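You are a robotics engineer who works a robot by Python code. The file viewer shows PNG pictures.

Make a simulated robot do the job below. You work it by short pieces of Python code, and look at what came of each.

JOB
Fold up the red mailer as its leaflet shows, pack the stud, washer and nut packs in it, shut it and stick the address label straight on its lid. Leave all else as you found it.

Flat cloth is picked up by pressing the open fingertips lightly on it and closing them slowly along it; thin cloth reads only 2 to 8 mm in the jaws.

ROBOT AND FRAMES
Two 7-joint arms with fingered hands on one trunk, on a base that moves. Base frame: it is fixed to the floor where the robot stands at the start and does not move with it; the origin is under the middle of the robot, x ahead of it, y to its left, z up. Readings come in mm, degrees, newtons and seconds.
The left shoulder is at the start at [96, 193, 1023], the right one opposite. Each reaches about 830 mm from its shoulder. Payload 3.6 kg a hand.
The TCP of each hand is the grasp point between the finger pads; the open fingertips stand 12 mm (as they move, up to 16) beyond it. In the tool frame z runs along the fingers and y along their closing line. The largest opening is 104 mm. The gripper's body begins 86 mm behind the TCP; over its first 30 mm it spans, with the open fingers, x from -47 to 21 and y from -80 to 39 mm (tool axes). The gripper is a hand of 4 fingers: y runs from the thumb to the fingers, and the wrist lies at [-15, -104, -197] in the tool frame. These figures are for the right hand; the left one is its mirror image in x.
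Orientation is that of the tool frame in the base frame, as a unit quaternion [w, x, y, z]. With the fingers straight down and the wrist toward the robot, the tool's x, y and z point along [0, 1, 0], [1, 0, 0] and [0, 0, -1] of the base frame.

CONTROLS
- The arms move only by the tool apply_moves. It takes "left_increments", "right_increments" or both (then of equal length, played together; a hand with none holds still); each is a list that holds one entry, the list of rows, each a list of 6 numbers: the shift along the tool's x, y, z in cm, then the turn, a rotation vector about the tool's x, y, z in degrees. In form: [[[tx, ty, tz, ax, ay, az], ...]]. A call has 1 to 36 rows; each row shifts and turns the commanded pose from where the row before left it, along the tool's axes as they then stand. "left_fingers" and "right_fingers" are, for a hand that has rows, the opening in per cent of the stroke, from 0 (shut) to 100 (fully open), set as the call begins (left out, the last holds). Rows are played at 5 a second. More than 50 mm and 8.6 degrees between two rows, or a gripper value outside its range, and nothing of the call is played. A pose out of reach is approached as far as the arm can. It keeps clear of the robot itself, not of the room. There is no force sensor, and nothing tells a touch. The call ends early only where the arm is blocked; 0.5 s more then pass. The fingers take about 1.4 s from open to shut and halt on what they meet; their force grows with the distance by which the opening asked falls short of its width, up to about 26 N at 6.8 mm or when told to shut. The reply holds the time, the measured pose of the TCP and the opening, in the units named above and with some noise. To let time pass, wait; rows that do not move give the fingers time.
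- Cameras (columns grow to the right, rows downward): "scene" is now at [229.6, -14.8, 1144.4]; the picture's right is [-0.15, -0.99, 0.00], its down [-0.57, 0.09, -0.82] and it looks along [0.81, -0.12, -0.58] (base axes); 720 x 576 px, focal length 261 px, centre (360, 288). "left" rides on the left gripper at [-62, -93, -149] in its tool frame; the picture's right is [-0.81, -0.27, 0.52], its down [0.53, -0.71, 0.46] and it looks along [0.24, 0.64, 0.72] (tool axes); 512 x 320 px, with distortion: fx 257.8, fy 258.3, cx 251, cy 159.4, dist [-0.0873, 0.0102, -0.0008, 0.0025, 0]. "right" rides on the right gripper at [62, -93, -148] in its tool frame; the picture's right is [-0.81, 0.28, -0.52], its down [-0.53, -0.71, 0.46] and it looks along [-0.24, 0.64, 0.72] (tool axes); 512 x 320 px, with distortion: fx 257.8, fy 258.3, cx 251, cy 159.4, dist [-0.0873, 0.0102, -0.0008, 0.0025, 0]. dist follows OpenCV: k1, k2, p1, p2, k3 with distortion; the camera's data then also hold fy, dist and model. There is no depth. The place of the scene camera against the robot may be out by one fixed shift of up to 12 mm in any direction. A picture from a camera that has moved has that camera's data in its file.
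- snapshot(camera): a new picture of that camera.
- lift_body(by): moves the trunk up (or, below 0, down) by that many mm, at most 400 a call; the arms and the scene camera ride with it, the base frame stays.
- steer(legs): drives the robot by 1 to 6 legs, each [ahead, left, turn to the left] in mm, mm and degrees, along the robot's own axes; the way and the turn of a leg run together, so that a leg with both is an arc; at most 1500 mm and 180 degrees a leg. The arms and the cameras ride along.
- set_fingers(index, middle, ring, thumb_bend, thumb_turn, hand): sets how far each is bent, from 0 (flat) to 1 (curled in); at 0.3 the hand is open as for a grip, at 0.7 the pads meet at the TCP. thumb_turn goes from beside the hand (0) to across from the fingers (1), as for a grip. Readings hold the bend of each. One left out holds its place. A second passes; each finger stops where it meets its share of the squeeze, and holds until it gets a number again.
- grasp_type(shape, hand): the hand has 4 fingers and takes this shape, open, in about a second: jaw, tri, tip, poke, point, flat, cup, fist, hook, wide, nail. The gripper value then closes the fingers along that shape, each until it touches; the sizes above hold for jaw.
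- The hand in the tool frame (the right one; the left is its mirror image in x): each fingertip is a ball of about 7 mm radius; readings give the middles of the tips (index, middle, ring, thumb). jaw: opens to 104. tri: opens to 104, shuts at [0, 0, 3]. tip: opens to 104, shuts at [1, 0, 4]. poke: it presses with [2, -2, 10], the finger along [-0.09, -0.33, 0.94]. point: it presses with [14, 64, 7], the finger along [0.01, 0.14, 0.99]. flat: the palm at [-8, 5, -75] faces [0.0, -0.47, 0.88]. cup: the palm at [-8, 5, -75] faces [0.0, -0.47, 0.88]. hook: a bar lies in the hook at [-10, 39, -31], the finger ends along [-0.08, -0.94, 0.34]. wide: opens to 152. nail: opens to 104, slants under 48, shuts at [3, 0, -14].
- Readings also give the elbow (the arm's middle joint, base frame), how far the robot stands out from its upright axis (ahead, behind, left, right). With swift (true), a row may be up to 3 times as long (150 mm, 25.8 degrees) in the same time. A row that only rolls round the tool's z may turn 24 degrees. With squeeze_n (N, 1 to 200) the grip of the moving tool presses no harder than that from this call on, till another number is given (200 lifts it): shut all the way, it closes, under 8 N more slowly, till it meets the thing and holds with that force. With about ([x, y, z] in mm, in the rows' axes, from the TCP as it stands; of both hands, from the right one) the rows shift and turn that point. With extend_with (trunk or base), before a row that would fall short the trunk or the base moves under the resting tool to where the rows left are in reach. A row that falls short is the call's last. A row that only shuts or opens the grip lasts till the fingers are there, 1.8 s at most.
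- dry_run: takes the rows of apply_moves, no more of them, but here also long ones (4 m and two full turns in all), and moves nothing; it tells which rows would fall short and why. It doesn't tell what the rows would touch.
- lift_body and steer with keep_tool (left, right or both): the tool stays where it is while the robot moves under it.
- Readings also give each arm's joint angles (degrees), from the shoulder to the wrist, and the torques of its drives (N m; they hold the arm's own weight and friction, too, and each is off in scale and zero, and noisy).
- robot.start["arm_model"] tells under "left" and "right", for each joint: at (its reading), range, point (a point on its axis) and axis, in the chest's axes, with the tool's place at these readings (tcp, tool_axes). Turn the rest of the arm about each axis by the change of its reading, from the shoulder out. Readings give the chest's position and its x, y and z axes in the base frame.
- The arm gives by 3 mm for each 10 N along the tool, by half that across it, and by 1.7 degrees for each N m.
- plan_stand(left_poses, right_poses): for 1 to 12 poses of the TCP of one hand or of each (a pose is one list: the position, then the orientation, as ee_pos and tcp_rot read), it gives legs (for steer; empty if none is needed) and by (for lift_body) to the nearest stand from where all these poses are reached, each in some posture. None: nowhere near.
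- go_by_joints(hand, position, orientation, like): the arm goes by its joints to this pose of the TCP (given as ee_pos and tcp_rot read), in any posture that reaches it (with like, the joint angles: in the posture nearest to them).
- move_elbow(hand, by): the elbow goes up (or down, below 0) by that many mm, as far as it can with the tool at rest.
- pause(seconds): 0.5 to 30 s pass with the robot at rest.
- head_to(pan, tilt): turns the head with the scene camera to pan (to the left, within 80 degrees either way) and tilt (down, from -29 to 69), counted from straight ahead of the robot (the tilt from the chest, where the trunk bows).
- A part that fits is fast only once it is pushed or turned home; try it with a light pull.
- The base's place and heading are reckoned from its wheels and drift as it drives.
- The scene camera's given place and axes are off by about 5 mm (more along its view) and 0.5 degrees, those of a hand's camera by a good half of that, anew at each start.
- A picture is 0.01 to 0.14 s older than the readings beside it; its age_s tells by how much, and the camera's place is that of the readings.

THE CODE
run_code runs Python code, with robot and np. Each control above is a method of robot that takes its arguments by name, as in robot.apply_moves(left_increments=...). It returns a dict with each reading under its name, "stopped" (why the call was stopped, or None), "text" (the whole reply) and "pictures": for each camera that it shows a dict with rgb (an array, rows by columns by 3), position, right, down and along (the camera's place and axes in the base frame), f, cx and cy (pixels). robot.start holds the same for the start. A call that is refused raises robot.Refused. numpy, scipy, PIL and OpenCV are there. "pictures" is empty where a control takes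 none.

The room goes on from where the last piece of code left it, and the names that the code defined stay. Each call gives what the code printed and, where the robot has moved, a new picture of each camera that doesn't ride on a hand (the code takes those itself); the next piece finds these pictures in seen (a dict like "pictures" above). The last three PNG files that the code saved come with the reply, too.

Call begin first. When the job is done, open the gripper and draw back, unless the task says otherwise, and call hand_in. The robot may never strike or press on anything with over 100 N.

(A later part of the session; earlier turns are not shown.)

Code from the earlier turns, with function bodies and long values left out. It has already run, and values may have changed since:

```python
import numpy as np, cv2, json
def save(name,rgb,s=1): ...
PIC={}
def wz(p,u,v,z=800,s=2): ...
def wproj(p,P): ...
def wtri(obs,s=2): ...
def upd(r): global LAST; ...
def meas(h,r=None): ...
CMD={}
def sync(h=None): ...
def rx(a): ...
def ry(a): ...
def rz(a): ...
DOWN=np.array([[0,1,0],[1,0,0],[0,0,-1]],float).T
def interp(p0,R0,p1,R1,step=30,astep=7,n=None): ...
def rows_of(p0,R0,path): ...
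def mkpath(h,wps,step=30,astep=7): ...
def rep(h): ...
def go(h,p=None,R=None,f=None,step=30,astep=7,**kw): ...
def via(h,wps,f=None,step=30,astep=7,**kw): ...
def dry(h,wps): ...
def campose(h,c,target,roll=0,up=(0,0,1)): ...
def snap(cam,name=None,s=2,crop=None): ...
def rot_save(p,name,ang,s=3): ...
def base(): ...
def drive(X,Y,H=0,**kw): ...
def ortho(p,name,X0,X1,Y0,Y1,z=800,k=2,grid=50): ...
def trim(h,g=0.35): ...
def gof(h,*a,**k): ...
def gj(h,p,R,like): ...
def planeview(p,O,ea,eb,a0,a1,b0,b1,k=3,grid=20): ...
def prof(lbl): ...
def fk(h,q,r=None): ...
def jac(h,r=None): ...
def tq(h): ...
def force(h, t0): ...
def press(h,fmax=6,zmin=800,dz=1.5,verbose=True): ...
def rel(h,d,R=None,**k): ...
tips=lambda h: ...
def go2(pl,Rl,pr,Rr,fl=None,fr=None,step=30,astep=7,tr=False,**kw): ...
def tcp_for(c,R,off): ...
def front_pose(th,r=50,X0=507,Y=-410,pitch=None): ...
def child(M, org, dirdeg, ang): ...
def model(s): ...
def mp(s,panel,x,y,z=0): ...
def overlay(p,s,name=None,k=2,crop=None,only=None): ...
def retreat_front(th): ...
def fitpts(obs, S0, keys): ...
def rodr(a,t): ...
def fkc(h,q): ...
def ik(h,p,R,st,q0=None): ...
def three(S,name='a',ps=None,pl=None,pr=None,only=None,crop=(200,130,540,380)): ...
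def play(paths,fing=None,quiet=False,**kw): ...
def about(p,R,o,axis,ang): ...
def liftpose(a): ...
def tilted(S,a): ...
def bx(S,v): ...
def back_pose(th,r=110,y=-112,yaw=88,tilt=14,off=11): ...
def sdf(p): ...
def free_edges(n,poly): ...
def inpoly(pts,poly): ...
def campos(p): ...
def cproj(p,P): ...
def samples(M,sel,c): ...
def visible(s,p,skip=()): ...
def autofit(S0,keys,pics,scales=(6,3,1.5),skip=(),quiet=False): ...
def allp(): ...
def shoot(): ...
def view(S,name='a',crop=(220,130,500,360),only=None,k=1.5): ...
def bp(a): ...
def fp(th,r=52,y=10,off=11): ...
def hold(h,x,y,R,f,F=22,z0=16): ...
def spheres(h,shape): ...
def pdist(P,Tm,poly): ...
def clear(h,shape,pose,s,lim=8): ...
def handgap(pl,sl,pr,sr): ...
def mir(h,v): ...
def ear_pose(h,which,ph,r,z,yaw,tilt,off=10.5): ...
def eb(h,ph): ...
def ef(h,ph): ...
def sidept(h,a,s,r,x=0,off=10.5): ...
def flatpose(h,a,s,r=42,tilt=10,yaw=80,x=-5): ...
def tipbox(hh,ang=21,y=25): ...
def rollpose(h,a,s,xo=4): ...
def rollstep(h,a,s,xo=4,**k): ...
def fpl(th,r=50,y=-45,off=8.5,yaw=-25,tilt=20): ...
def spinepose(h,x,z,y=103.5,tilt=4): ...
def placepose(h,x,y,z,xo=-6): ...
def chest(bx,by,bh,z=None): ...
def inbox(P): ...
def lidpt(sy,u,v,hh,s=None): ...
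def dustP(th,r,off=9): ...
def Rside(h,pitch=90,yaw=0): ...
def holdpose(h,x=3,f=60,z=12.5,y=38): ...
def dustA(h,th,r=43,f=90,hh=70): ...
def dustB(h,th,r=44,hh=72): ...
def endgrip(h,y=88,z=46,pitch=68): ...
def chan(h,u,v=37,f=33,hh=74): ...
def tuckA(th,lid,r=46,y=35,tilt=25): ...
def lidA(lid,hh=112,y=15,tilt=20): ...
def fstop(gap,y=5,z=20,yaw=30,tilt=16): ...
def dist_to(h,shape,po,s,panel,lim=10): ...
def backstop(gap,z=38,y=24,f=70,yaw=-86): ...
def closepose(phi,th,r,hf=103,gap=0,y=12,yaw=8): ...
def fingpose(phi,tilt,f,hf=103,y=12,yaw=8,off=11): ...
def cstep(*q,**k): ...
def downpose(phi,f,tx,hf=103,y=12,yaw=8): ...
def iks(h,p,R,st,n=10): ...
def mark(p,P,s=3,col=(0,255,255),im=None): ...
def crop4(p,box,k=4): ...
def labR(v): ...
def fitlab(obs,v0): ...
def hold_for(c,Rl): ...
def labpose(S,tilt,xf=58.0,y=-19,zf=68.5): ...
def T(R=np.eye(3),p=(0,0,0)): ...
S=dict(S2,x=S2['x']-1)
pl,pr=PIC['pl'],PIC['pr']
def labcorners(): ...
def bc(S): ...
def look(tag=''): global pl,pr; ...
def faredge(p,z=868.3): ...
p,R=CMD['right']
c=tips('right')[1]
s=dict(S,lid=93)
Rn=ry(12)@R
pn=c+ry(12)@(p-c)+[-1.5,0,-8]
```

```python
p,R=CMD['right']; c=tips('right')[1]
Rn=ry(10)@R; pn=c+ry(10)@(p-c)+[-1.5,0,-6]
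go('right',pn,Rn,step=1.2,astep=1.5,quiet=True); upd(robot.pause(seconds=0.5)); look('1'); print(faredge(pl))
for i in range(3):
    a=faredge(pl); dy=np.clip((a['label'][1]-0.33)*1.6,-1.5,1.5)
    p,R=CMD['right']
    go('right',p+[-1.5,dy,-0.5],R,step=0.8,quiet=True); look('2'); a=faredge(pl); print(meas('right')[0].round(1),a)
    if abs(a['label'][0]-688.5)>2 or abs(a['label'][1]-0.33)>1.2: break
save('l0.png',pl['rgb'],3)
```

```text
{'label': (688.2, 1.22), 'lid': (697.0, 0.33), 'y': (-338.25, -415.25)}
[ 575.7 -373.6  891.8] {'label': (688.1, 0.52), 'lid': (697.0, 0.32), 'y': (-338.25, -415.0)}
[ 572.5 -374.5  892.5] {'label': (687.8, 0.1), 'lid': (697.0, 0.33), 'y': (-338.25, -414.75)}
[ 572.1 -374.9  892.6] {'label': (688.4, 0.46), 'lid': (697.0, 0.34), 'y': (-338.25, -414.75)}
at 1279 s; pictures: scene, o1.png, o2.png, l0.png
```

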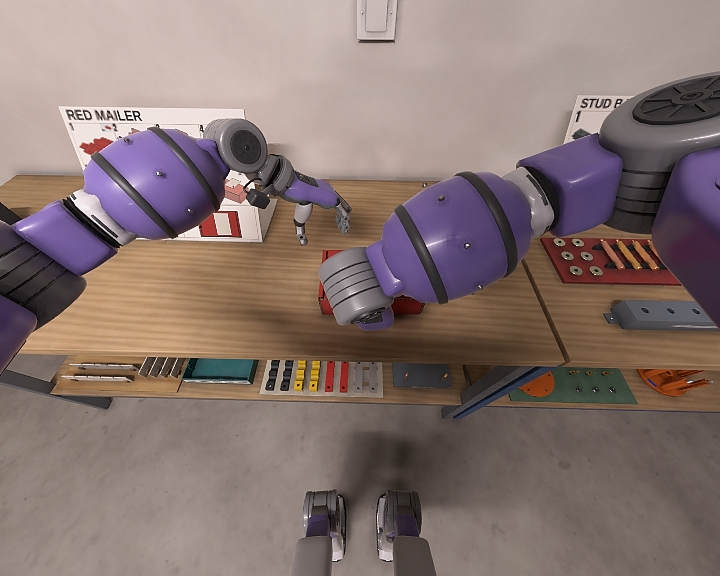

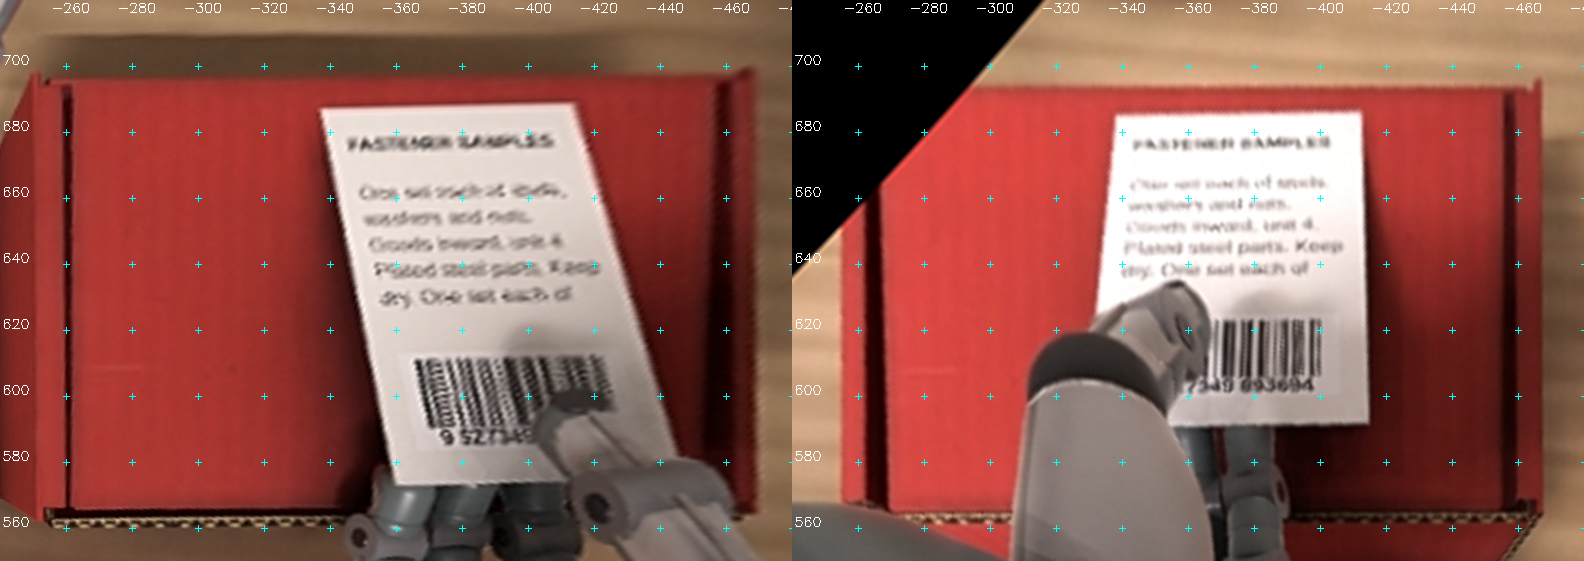

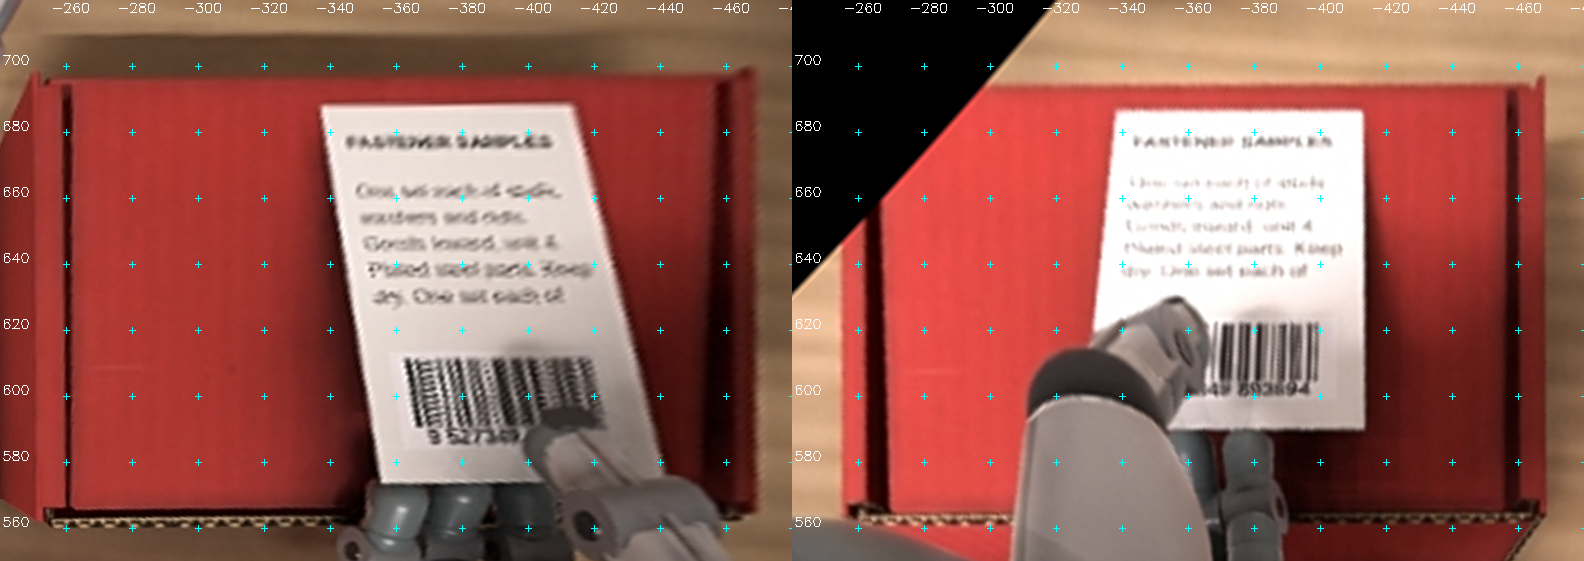

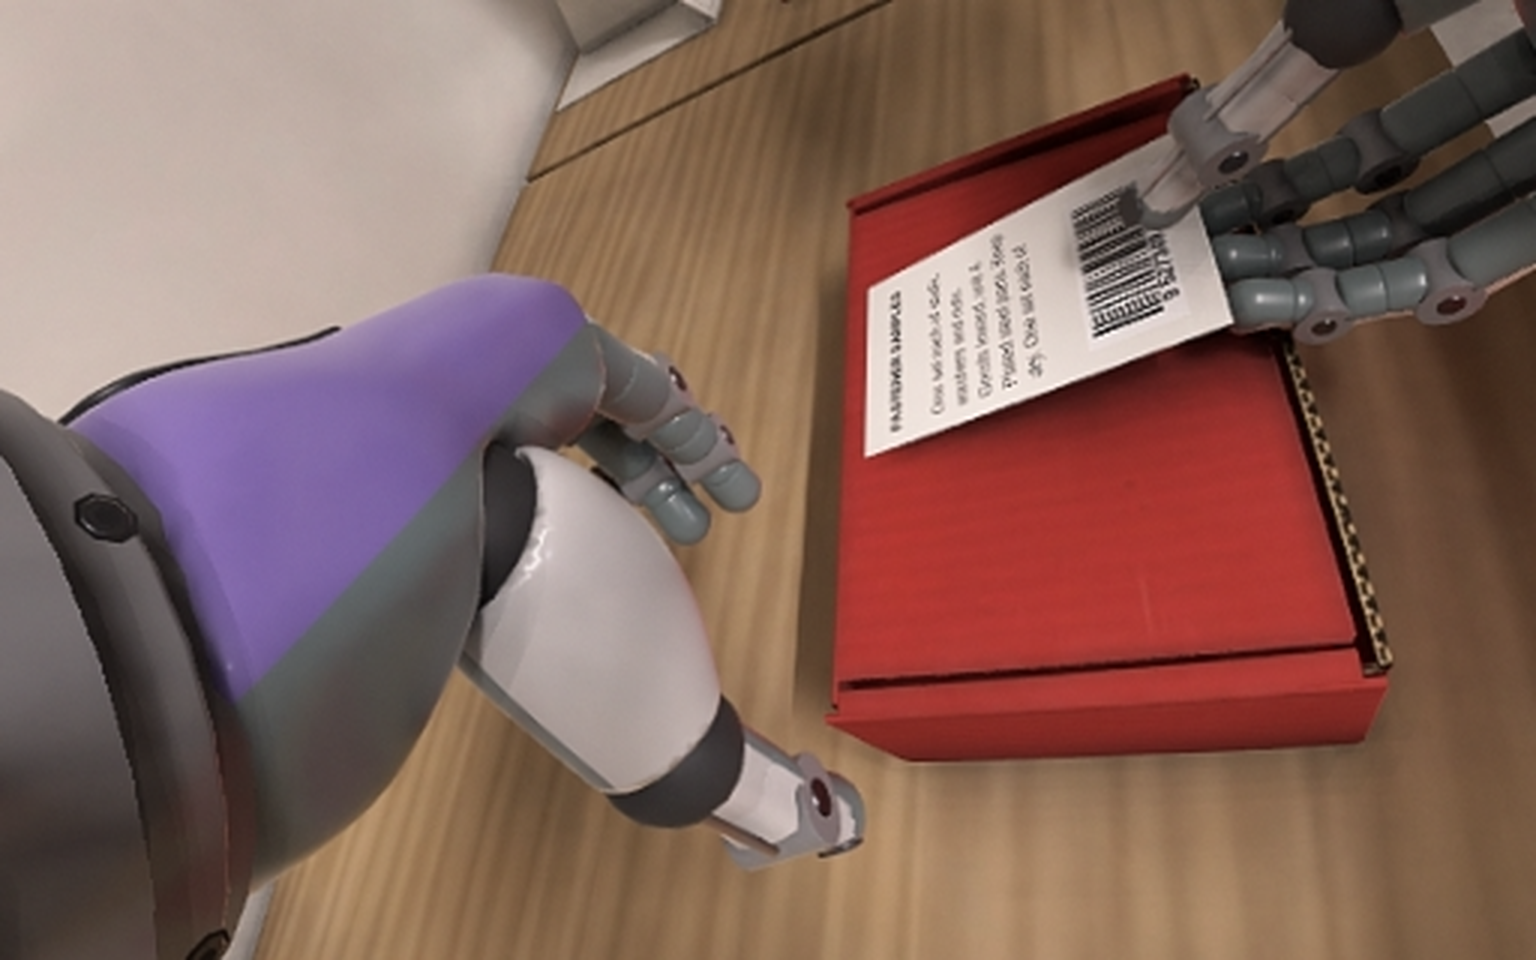

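```python
p,R=CMD['right']
go('right',p+[-14,0,-1],R,step=7,quiet=True); upd(robot.pause(seconds=1.0)); look('2'); print(meas('right')[0].round(1),faredge(pl),faredge(pr))
save('l0.png',pl['rgb'],3)
```

```text
code225:13: RuntimeWarning: invalid value encountered in scalar divide
  g=sign*np.gradient(cv2.GaussianBlur(ch,(0,0),1.5)[:,c])*m; g=np.clip(g-0.5*g.max(),0,None); pts.append((Ys[c],(g*Xs).sum()/g.sum()))
[ 558.5 -373.   891.6] {'label': (691.6, -0.37), 'lid': (697.1, 0.35), 'y': (-337.75, -413.5)} {'label': (689.3, -0.75), 'lid': (nan, nan), 'y': (-337.0, -411.75)}
at 1281 s; pictures: scene, o2.png, l0.png
```

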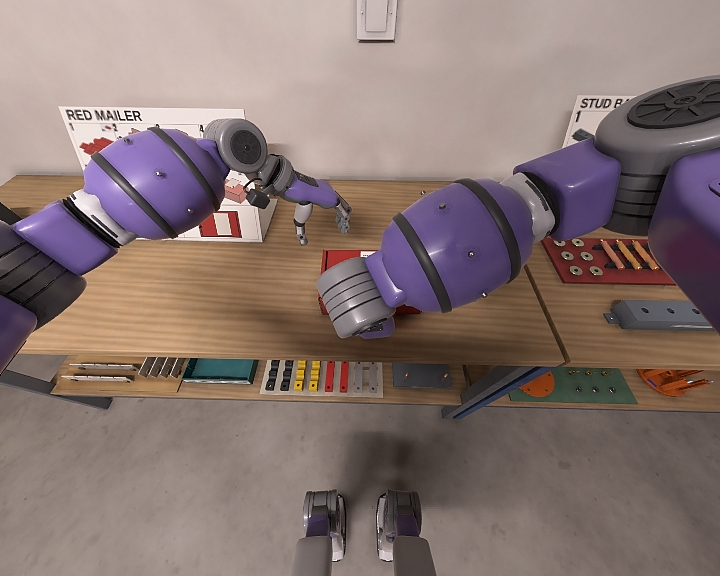

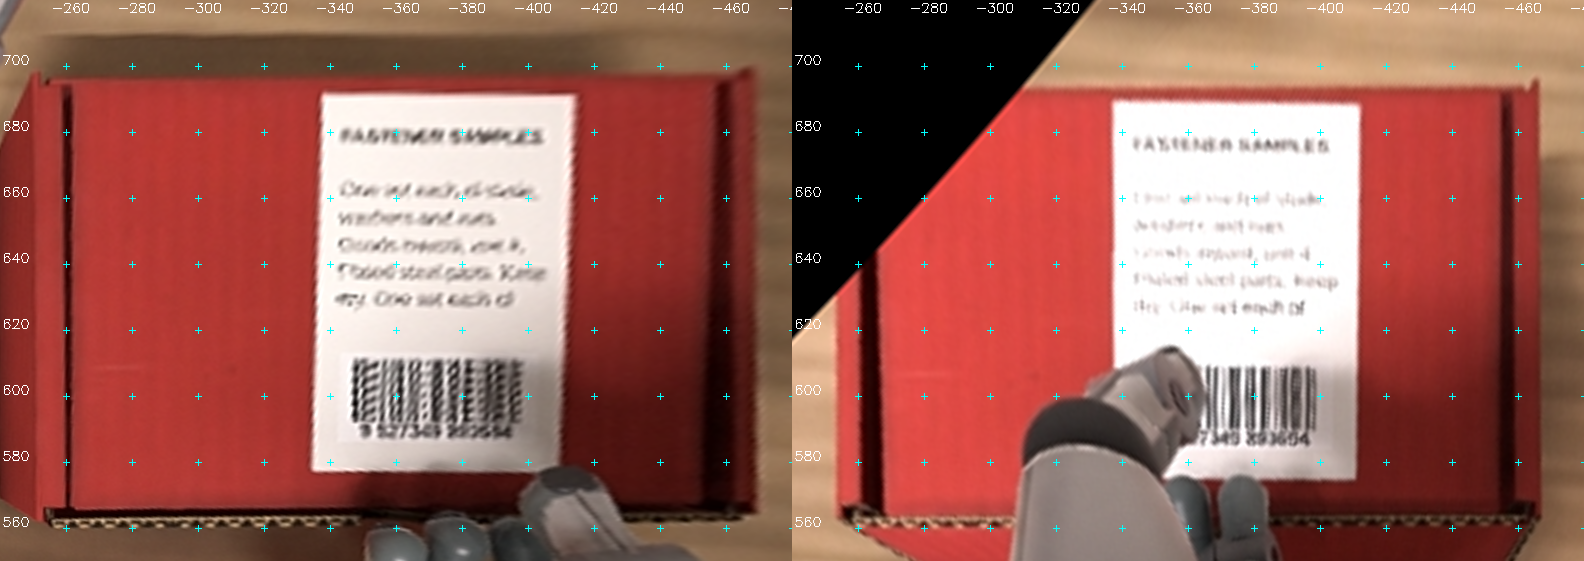

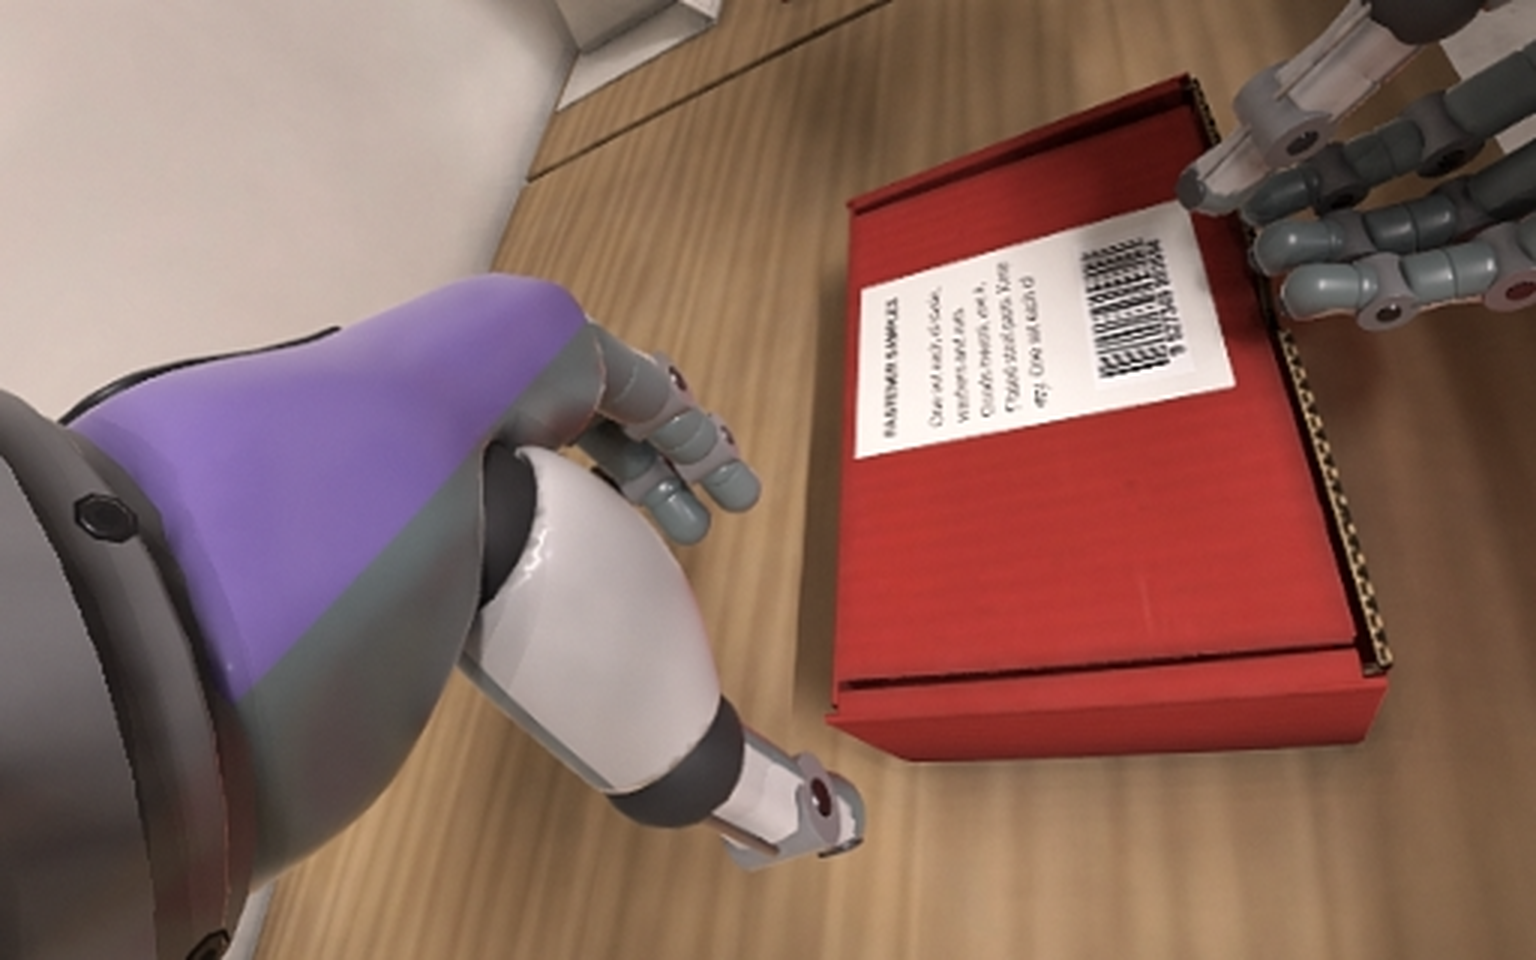

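```python
p,R=CMD['right']
wp=[(p+[0,0,35],R),(np.array([610,-440,945.]),ry(-55)@rz(160)@DOWN),(np.array([640,-490,950.]),ry(-30)@rz(125)@DOWN),(np.array([640,-520,945.]),rz(80)@DOWN)]
t=dry('right',wp); print(t)
if 'every row' in t:
    via('right',wp[:1],step=12); via('right',wp[1:],f=70,squeeze_n=26)
    r=upd(robot.grasp_type(shape='poke',hand='left')); print(LAST['left_fingertips'])
    shoot(); view(None,'v',crop=(220,170,500,400))
```

```text
every row is in reach
right fingertips at the last pose, as now bent (base frame): [[804.0, -137.0, 941.0], [821.0, -134.0, 942.0], [838.0, -130.0, 945.0], [822.0, -163.0, 941.0]]
right: pos [ 557.6 -374.5  926.9] err [-0.3 -0.3  0.6] aerr [-0.1  0.1  0. ] w 15.7 J [ 116.   16. -114.  122.   58.  -86.  -72.] t=1281.7
right: pos [ 642.  -519.4  944.2] err [ 2.   0.6 -0.8] aerr [-0.2  0.1  0. ] w 71.5 J [110.  52. -97.  87. 119. -56. -57.] t=1286.2
[[-1.9, 4.2, 3.9], [9.6, -3.1, -43.1], [24.8, -6.7, -52.2], [-12.2, 0.1, -38.8]]
at 1288 s; pictures: scene, v.png
```

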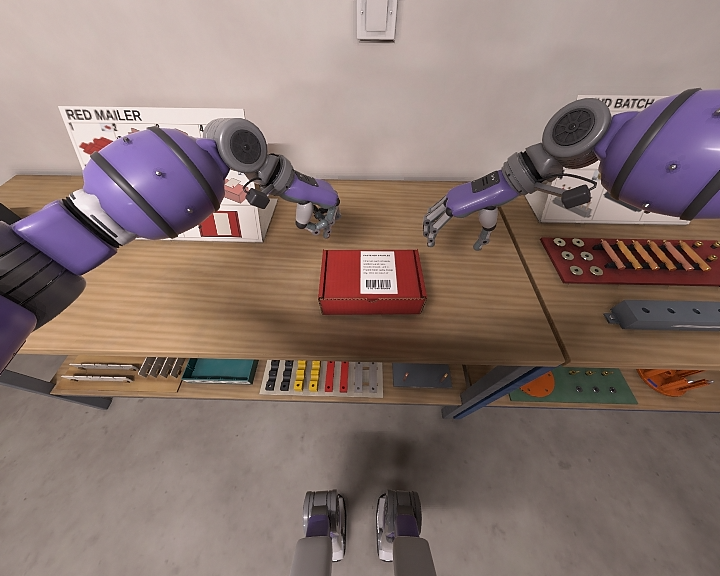

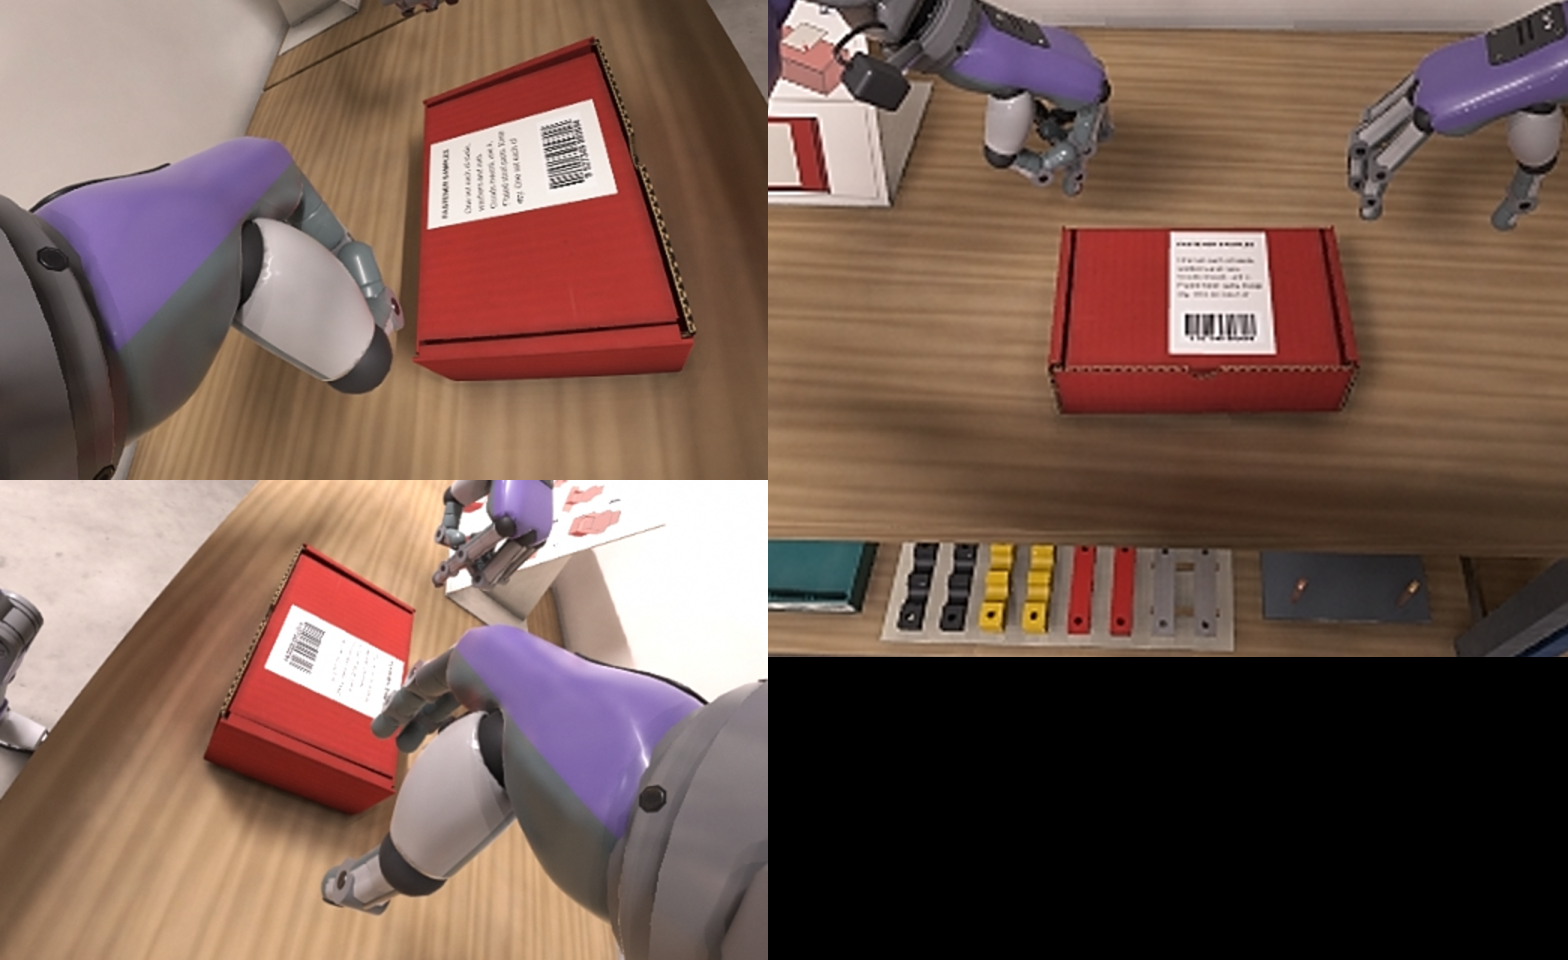

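```python
Rk=rz(-70)@DOWN; offk=np.array([-1.9,4.2,3.9])
def over(X,Y,zt): return tcp_for(np.array([X,Y,zt+7]),Rk,offk)
via('left',[(over(650,-340,905),Rk),(over(634,-374,885),Rk)],step=20)
gof('left',over(634,-374,872),Rk,step=6)
press('left',7,over(634,-374,856)[2],1.0)
upd(robot.pause(seconds=1.0))
shoot(); view(None,'v',crop=(220,170,500,400))
```

```text
left: pos [ 633.7 -366.7  896.2] err [-0.6  2.7  0.3] aerr [ 0.2 -0.1 -0.2] w 0.0 J [ 86.  27. -72.  90.  73. -59. -13.] t=1289.9
left: pos [ 634.2 -368.5  884.2] err [-0.1  0.9  1.3] aerr [ 0.2 -0.1 -0.2] w 0.0 J [ 86.  26. -73.  89.  73. -56. -14.] t=1291.4
left press [(882.4, 882.8, 1.2), (881.4, 882.8, 0.7), (880.4, 880.1, -0.4), (879.4, 880.1, 0.6), (878.4, 879.0, -1.1), (877.4, 878.5, -0.5), (876.4, 875.8, -0.5), (875.4, 876.7, -0.6), (874.4, 876.1, -3.5), (873.4, 876.1, -3.2), (872.4, 875.9, -7.4)] [[-2.4, 0.5, 2.7], [9.0, -3.9, -46.6], [24.7, -7.0, -55.7], [-5.3, -3.2, -41.5]]
at 1298 s; pictures: scene, v.png
```

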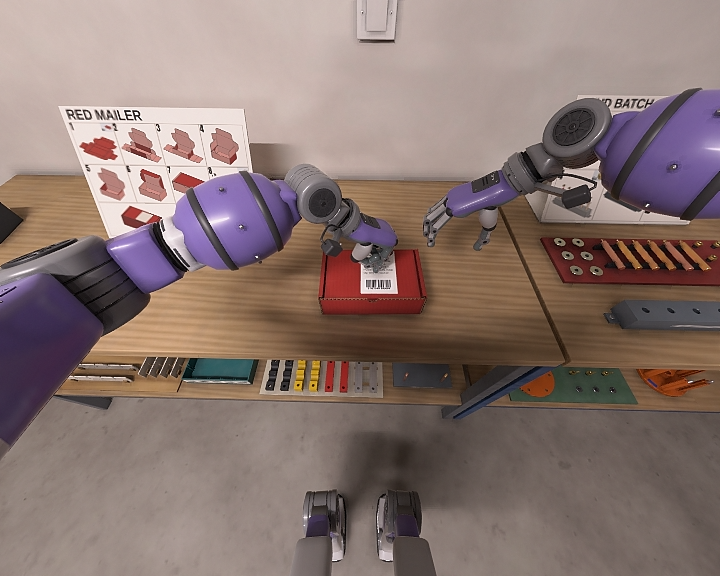

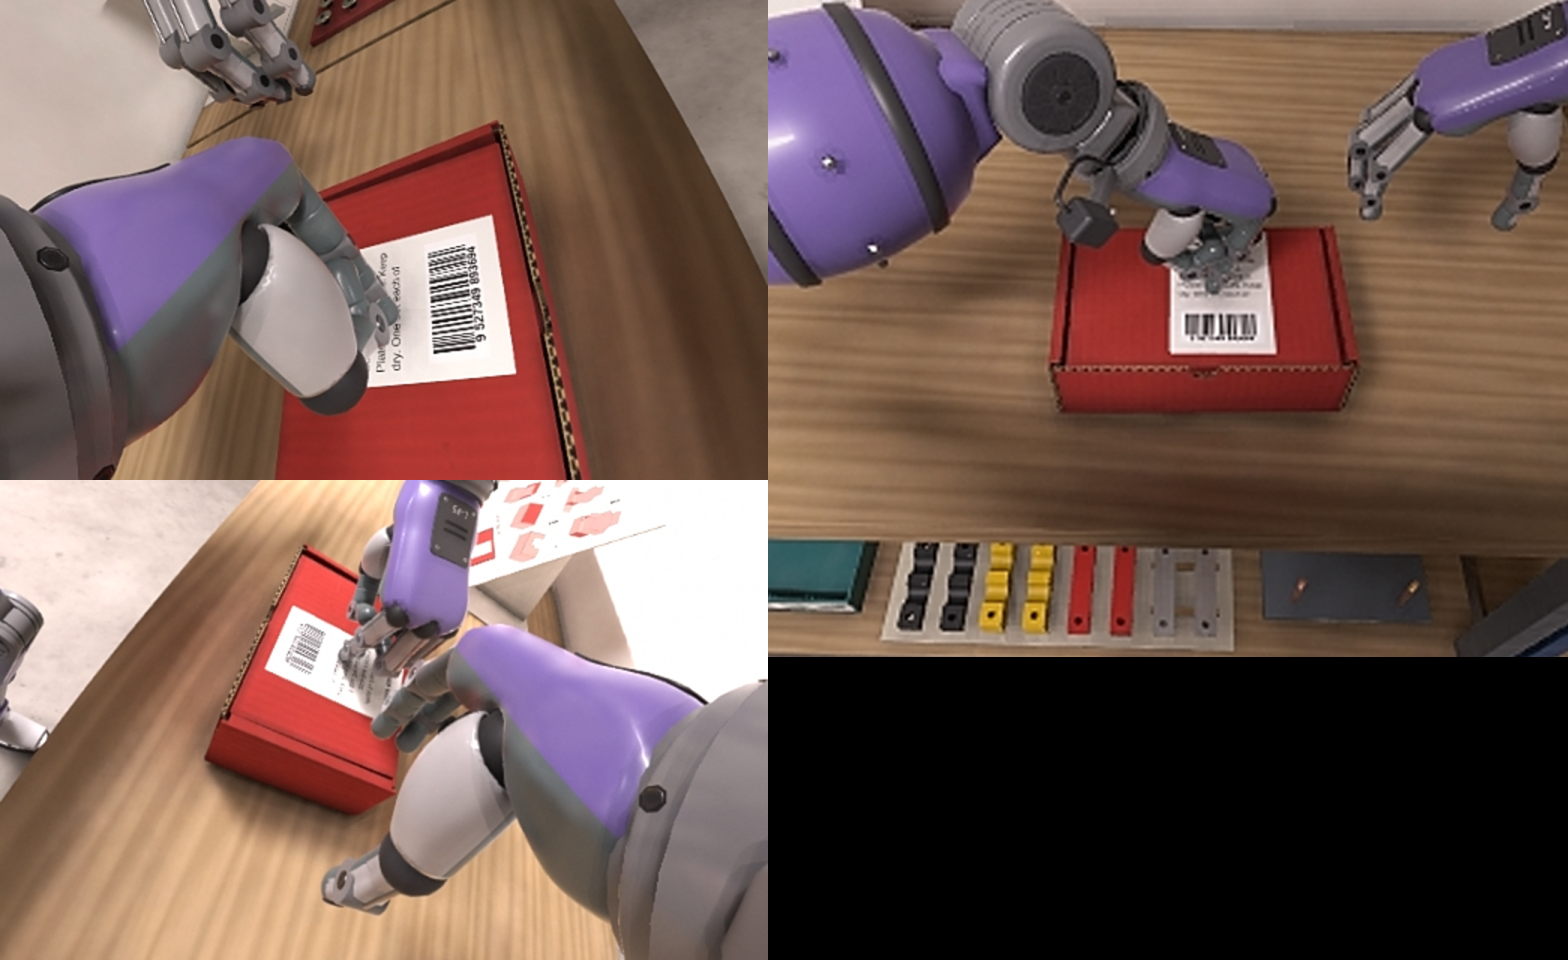

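```python
p,R=CMD['left']
go('left',p-[0,0,1.5],quiet=True); upd(robot.pause(seconds=1.0))
go('left',p+[0,0,12],step=6,quiet=True)
spots=[(676,-375),(678,-351),(678,-399),(634,-398),(590,-397),(590,-373),(590,-349),(634,-350)]
for X,Y in spots:
    zt=865.5+(X-634)*0.05
    go('left',over(X,Y,zt+11),Rk,step=20,quiet=True)
    go('left',over(X,Y,zt+4),Rk,step=4,quiet=True)
    t0=tq('left')
    go('left',over(X,Y,zt-1.5),Rk,step=2,quiet=True); F=force('left',t0); z=zt-1.5
    while F[2]>-8 and z>zt-6.5:
        z-=1; go('left',over(X,Y,z),Rk,quiet=True); F=force('left',t0)
    upd(robot.pause(seconds=0.8)); print(X,Y,round(z-zt,1),F.round(1),meas('left')[0][2].round(1))
    go('left',over(X,Y,zt+11),Rk,step=6,quiet=True)
via('left',[(over(650,-330,900),Rk),(np.array([690,-262,925.]),rz(-65)@DOWN)],step=20)
upd(robot.pause(seconds=0.5))
look('2'); print(faredge(pl)); shoot(); view(None,'v',crop=(220,170,500,400))
```

```text
676 -375 -6.5 [-1.2 -0.2 -8.1] 877.2
678 -351 -6.5 [-0.   1.4 -5.4] 876.6
678 -399 -4.5 [ 1.  -1.4 -8.9] 877.3
634 -398 -5.5 [ 1.6 -2.3 -8.6] 876.7
590 -397 -4.5 [-0.6 -2.1 -8.3] 874.9
590 -373 -4.5 [ 1.4 -1.8 -9.2] 873.4
590 -349 -4.5 [ 1.3 -2.2 -8.1] 874.5
634 -350 -5.5 [ 0.  -0.1 -8.6] 875.9
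left: pos [ 688.8 -258.1  927.3] err [-1.2  3.9  2.3] aerr [-0.3  0.1  0.3] w 0.0 J [ 89.  36. -67.  83.  85. -61. -26.] t=1357.7
{'label': (692.2, -0.59), 'lid': (697.7, 0.26), 'y': (-337.25, -413.0)}
at 1358 s; pictures: scene, o2.png, v.png
```

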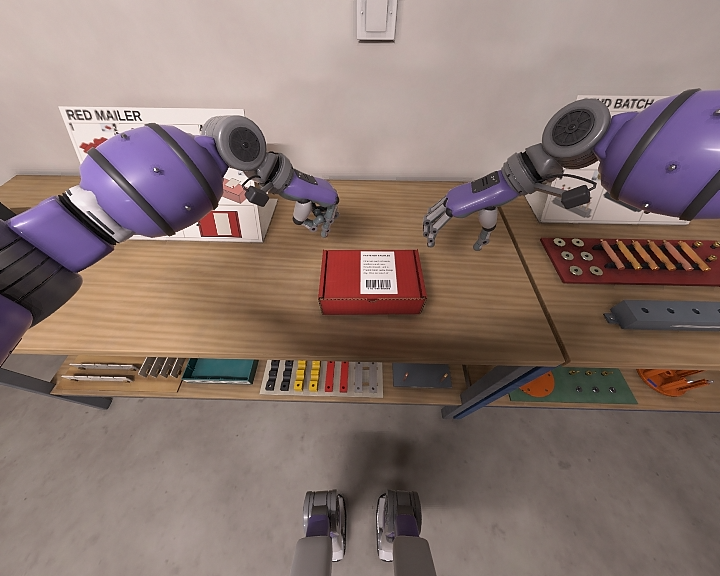

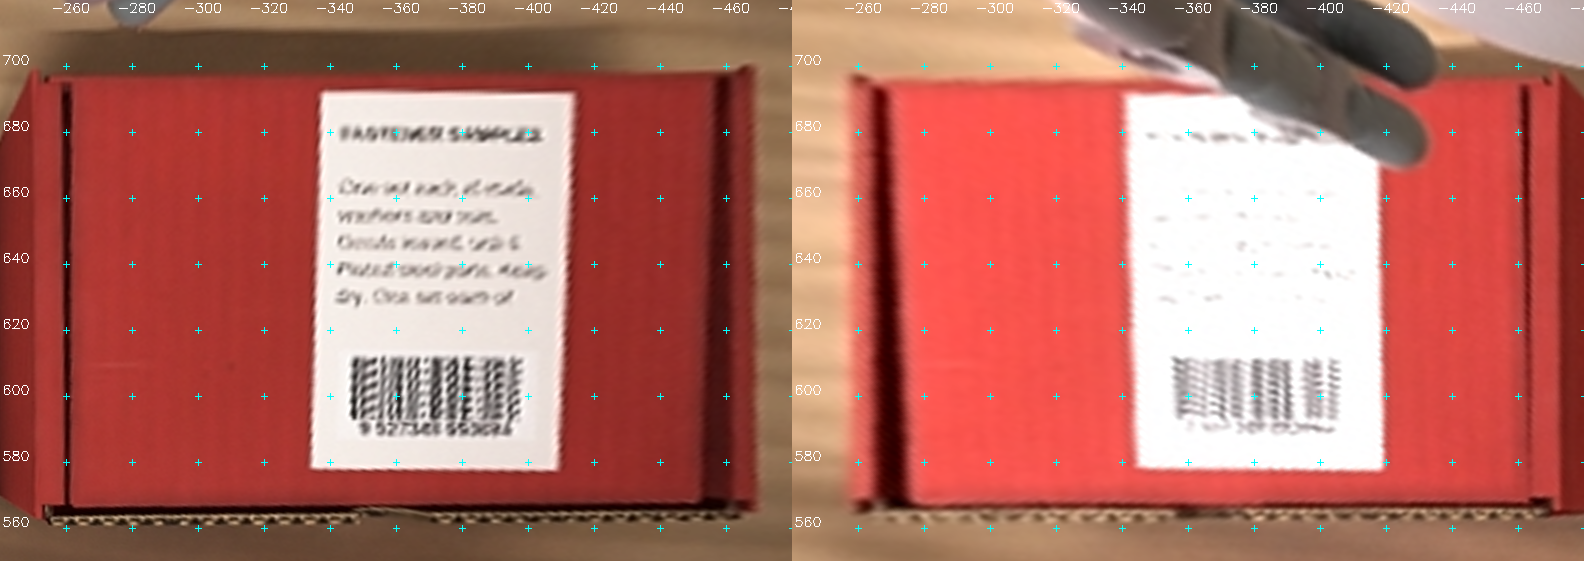

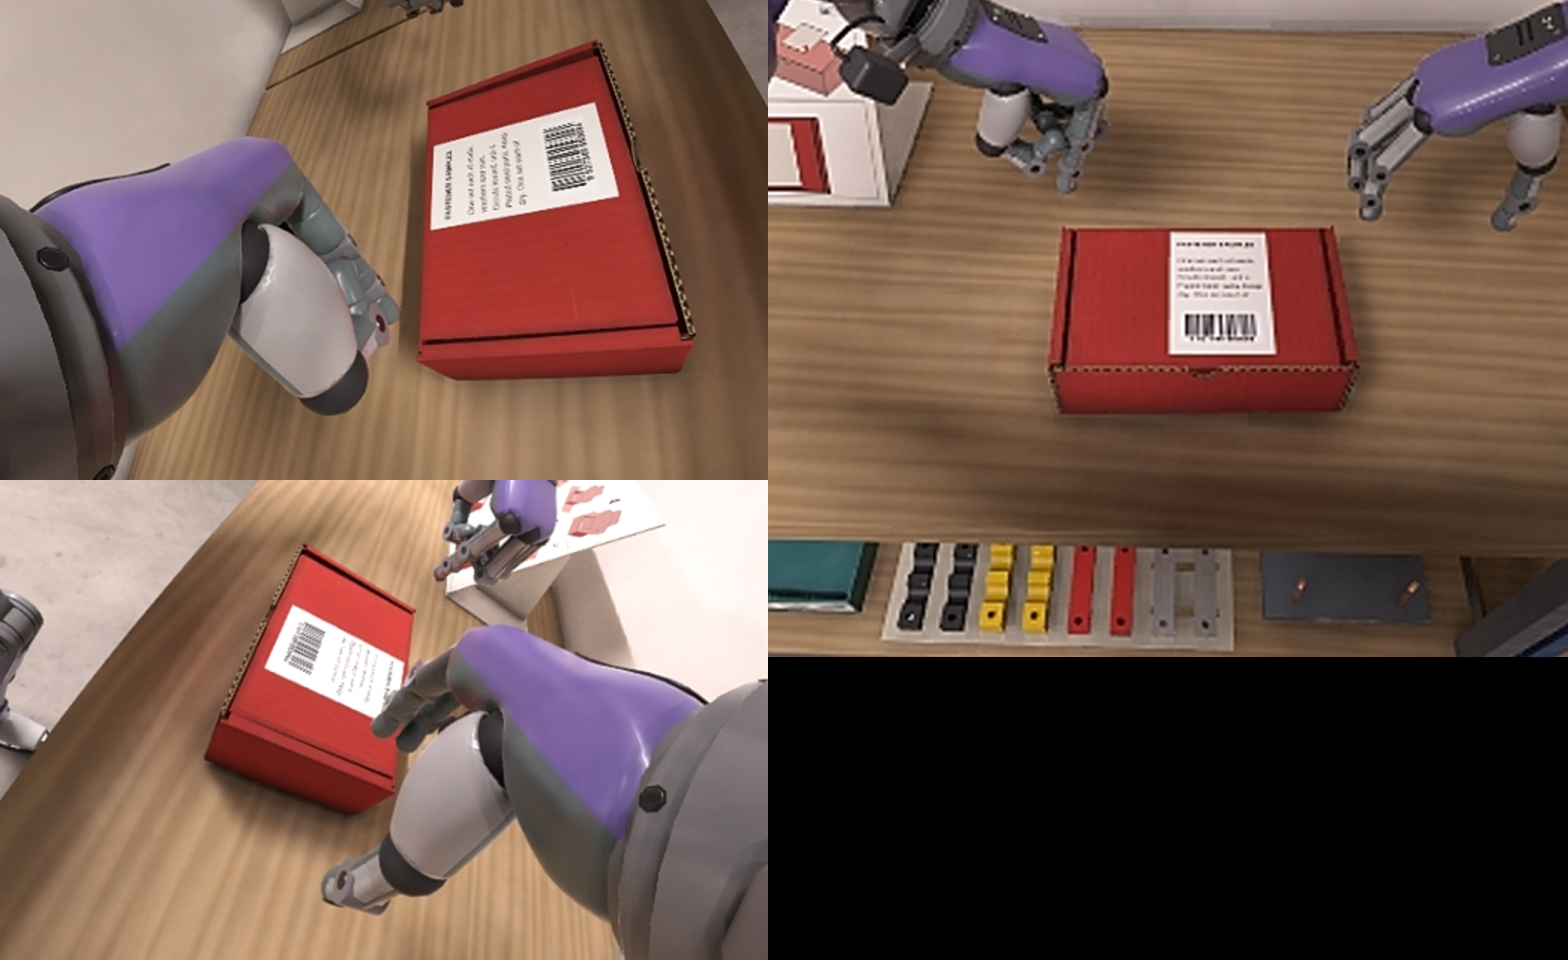

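```python
def labrel(p):
    k=4; im=ortho(p,None,600,670,-480,-240,z=866,k=k,grid=0).astype(float); Ys=-240-np.arange(im.shape[1])/k
    Bm=im[20:60,:,2].mean(0); Rm=im[20:60,:,0].mean(0)
    g=np.gradient(Bm); m=(Ys<-325)&(Ys>-350); w=np.clip(g*m-0.5*(g*m).max(),0,None); yl=(w*Ys).sum()/w.sum()
    m=(Ys<-256)&(Ys>-272); d=np.clip(Rm[m].max()*0.7-Rm,0,None)*m; yg=(d*Ys).sum()/d.sum()
    return round(yl,2),round(yg,2),round(yl-yg,2)
print('before',labrel(pl))
X,Y=634,-374; zt=865.5
via('left',[(over(650,-330,900),Rk),(over(X,Y,zt+11),Rk)],step=20)
go('left',over(X,Y,zt+4),Rk,step=4,quiet=True); t0=tq('left'); z=zt
go('left',over(X,Y,z),Rk,step=2,quiet=True); F=force('left',t0)
while F[2]>-3.5 and z>zt-4:
    z-=0.7; go('left',over(X,Y,z),Rk,quiet=True); F=force('left',t0)
print(z-zt,F.round(1))
for d in (2,4,6,8):
    go('left',over(X,Y-d,z),Rk,step=1,quiet=True); print(d,force('left',t0).round(1),meas('left')[0].round(1),LAST['left_fingertips'][0])
go('left',over(X,Y-7,zt+11),Rk,step=6,quiet=True)
via('left',[(over(650,-330,900),Rk),(np.array([690,-262,925.]),rz(-65)@DOWN)],step=20)
upd(robot.pause(seconds=0.5)); look('2'); print('after',labrel(pl),faredge(pl))
```

```text
before (np.float64(-338.13), np.float64(-260.82), np.float64(-77.31))
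left: pos [ 632.  -368.   888.7] err [-2.4  1.4  1.3] aerr [-0.1  0.  -0.2] w 0.0 J [ 86.  27. -73.  90.  73. -57. -14.] t=1360.0
-3.5000000000002274 [ 0.6  2.4 -4.4]
2 [-1.2  2.5 -4.1] [ 632.7 -372.   876.3] [-1.5, -0.4, 3.2]
4 [-0.1 -1.2 -3. ] [ 632.7 -372.5  876.2] [-2.6, -2.4, 1.7]
6 [ 0.3 -0.4 -2. ] [ 633.8 -374.7  876.6] [-2.0, 0.4, 3.0]
8 [ 0.7 -1.8 -4.2] [ 633.9 -375.   877. ] [-1.9, 0.2, 4.0]
left: pos [ 688.5 -259.9  925.4] err [-1.5  2.1  0.4] aerr [-0.1 -0.1  0.2] w 0.0 J [ 89.  36. -67.  83.  84. -61. -26.] t=1370.2
after (np.float64(-337.8), np.float64(-260.43), np.float64(-77.37)) {'label': (690.4, -0.52), 'lid': (695.9, 0.28), 'y': (-337.0, -413.0)}
at 1371 s; pictures: scene, o2.png
```

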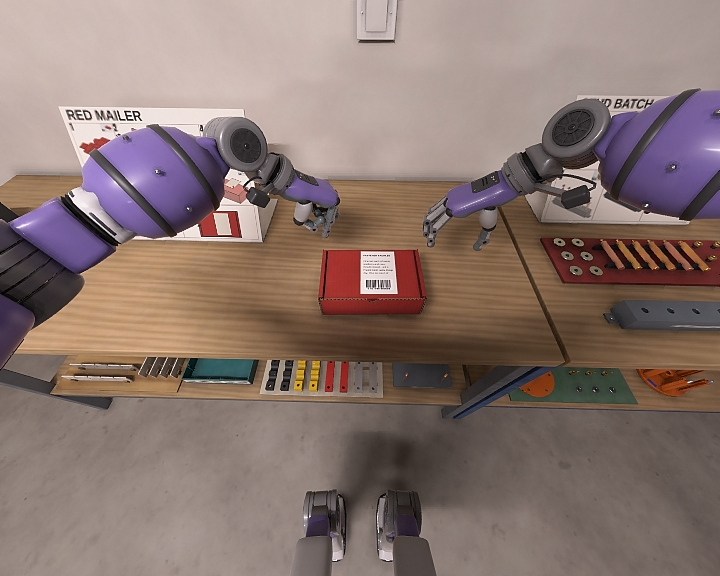

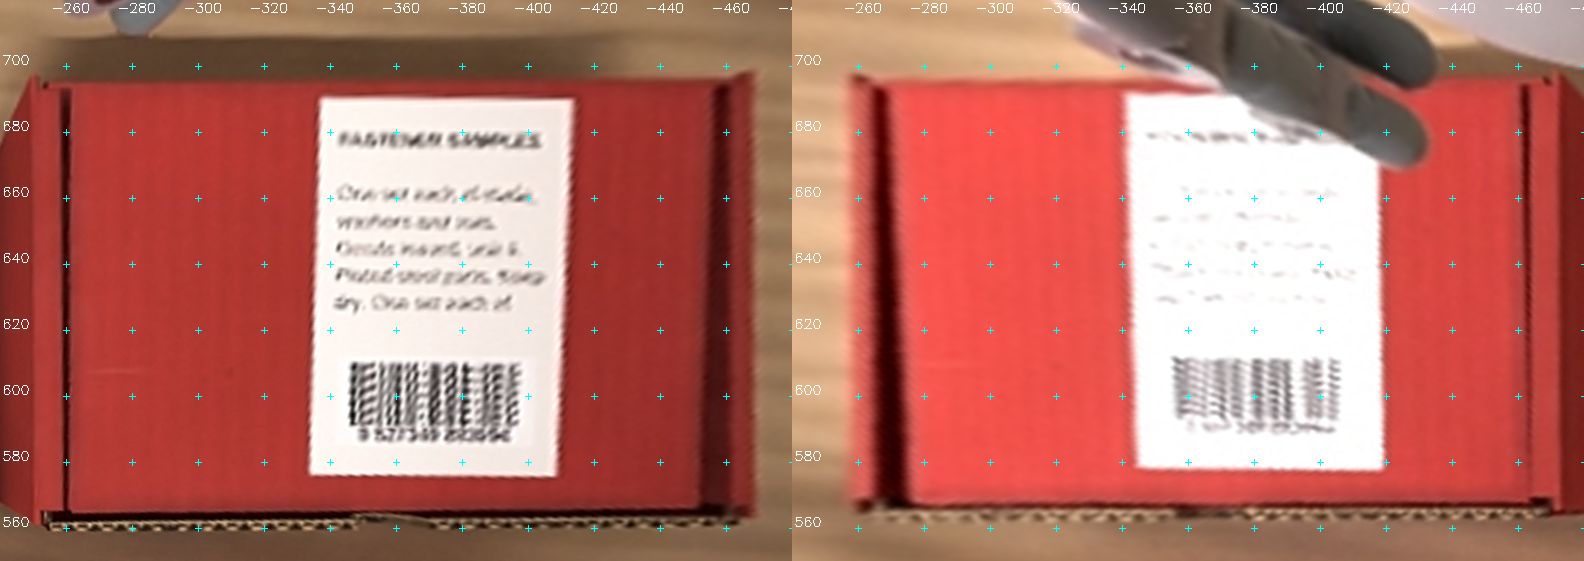

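```python
X,Y=636,-374; zt=865.5
via('left',[(over(650,-330,900),Rk),(over(X,Y,zt+11),Rk)],step=20)
go('left',over(X,Y,zt+4),Rk,step=4,quiet=True); t0=tq('left'); z=zt-3
go('left',over(X,Y,z),Rk,step=2,quiet=True); F=force('left',t0)
while F[2]>-13 and z>zt-11:
    z-=1; go('left',over(X,Y,z),Rk,quiet=True); F=force('left',t0); print(round(z-zt,1),F.round(1),meas('left')[0][2].round(1))
upd(robot.pause(seconds=2.0))
go('left',over(X,Y,zt+11),Rk,step=5,quiet=True)
via('left',[(over(650,-330,905),Rk),(np.array([670,-215,940.]),rz(-75)@DOWN)],step=20)
upd(robot.grasp_type(shape='jaw',hand='left')); go('left',f=100); go('right',CMD['right'][0]+[20,-15,0],rz(70)@DOWN,f=100)
upd(robot.pause(seconds=20))
shoot()
S2=autofit(dict(S,lid=93.5,F=89,B=89),['x','y','yaw','lid','F','B','L','R'],allp(),scales=(3,1.5))
save('l0.png',PIC['pl']['rgb'],3); save('r0.png',PIC['pr']['rgb'],3)
```

```text
left: pos [ 636.6 -369.1  891. ] err [0.3 0.3 3.6] aerr [ 0.1 -0.1  0.2] w 0.0 J [ 86.  26. -73.  89.  73. -57. -14.] t=1372.5
-4.0 [ 0.8 -0.9 -7.8] 876.7
-5.0 [ 0.1 -0.1 -7. ] 876.7
-6.0 [ 0.5 -0.1 -7.7] 876.6
-7.0 [ -0.6   0.9 -10.5] 877.0
-8.0 [  0.8  -0.4 -12.1] 876.9
-9.0 [  1.3  -2.9 -15. ] 876.5
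left: pos [ 669.  -213.8  941.9] err [-1.   1.2  1.9] aerr [ 0.1 -0.2  0.1] w 0.0 J [ 90.  42. -65.  84.  95. -67. -42.] t=1383.0
left: pos [ 669.1 -214.3  941.5] err [-0.9  0.7  1.5] aerr [ 0.2 -0.4  0.1] w 97.0 J [ 90.  42. -65.  84.  95. -67. -41.] t=1384.4
right: pos [ 660.2 -534.2  945.3] err [0.2 0.8 0.3] aerr [-0.   0.3  0.1] w 103.9 J [111.  54. -97.  86. 116. -52. -49.] t=1385.4
{'x': 631.4, 'y': -361.5, 'yaw': 0.4, 'lid': 84.3, 'F': 90.6, 'B': 94.6, 'L': 89.6, 'R': 89.6} inliers 244 / 367
at 1406 s; pictures: scene, l0.png, r0.png
```

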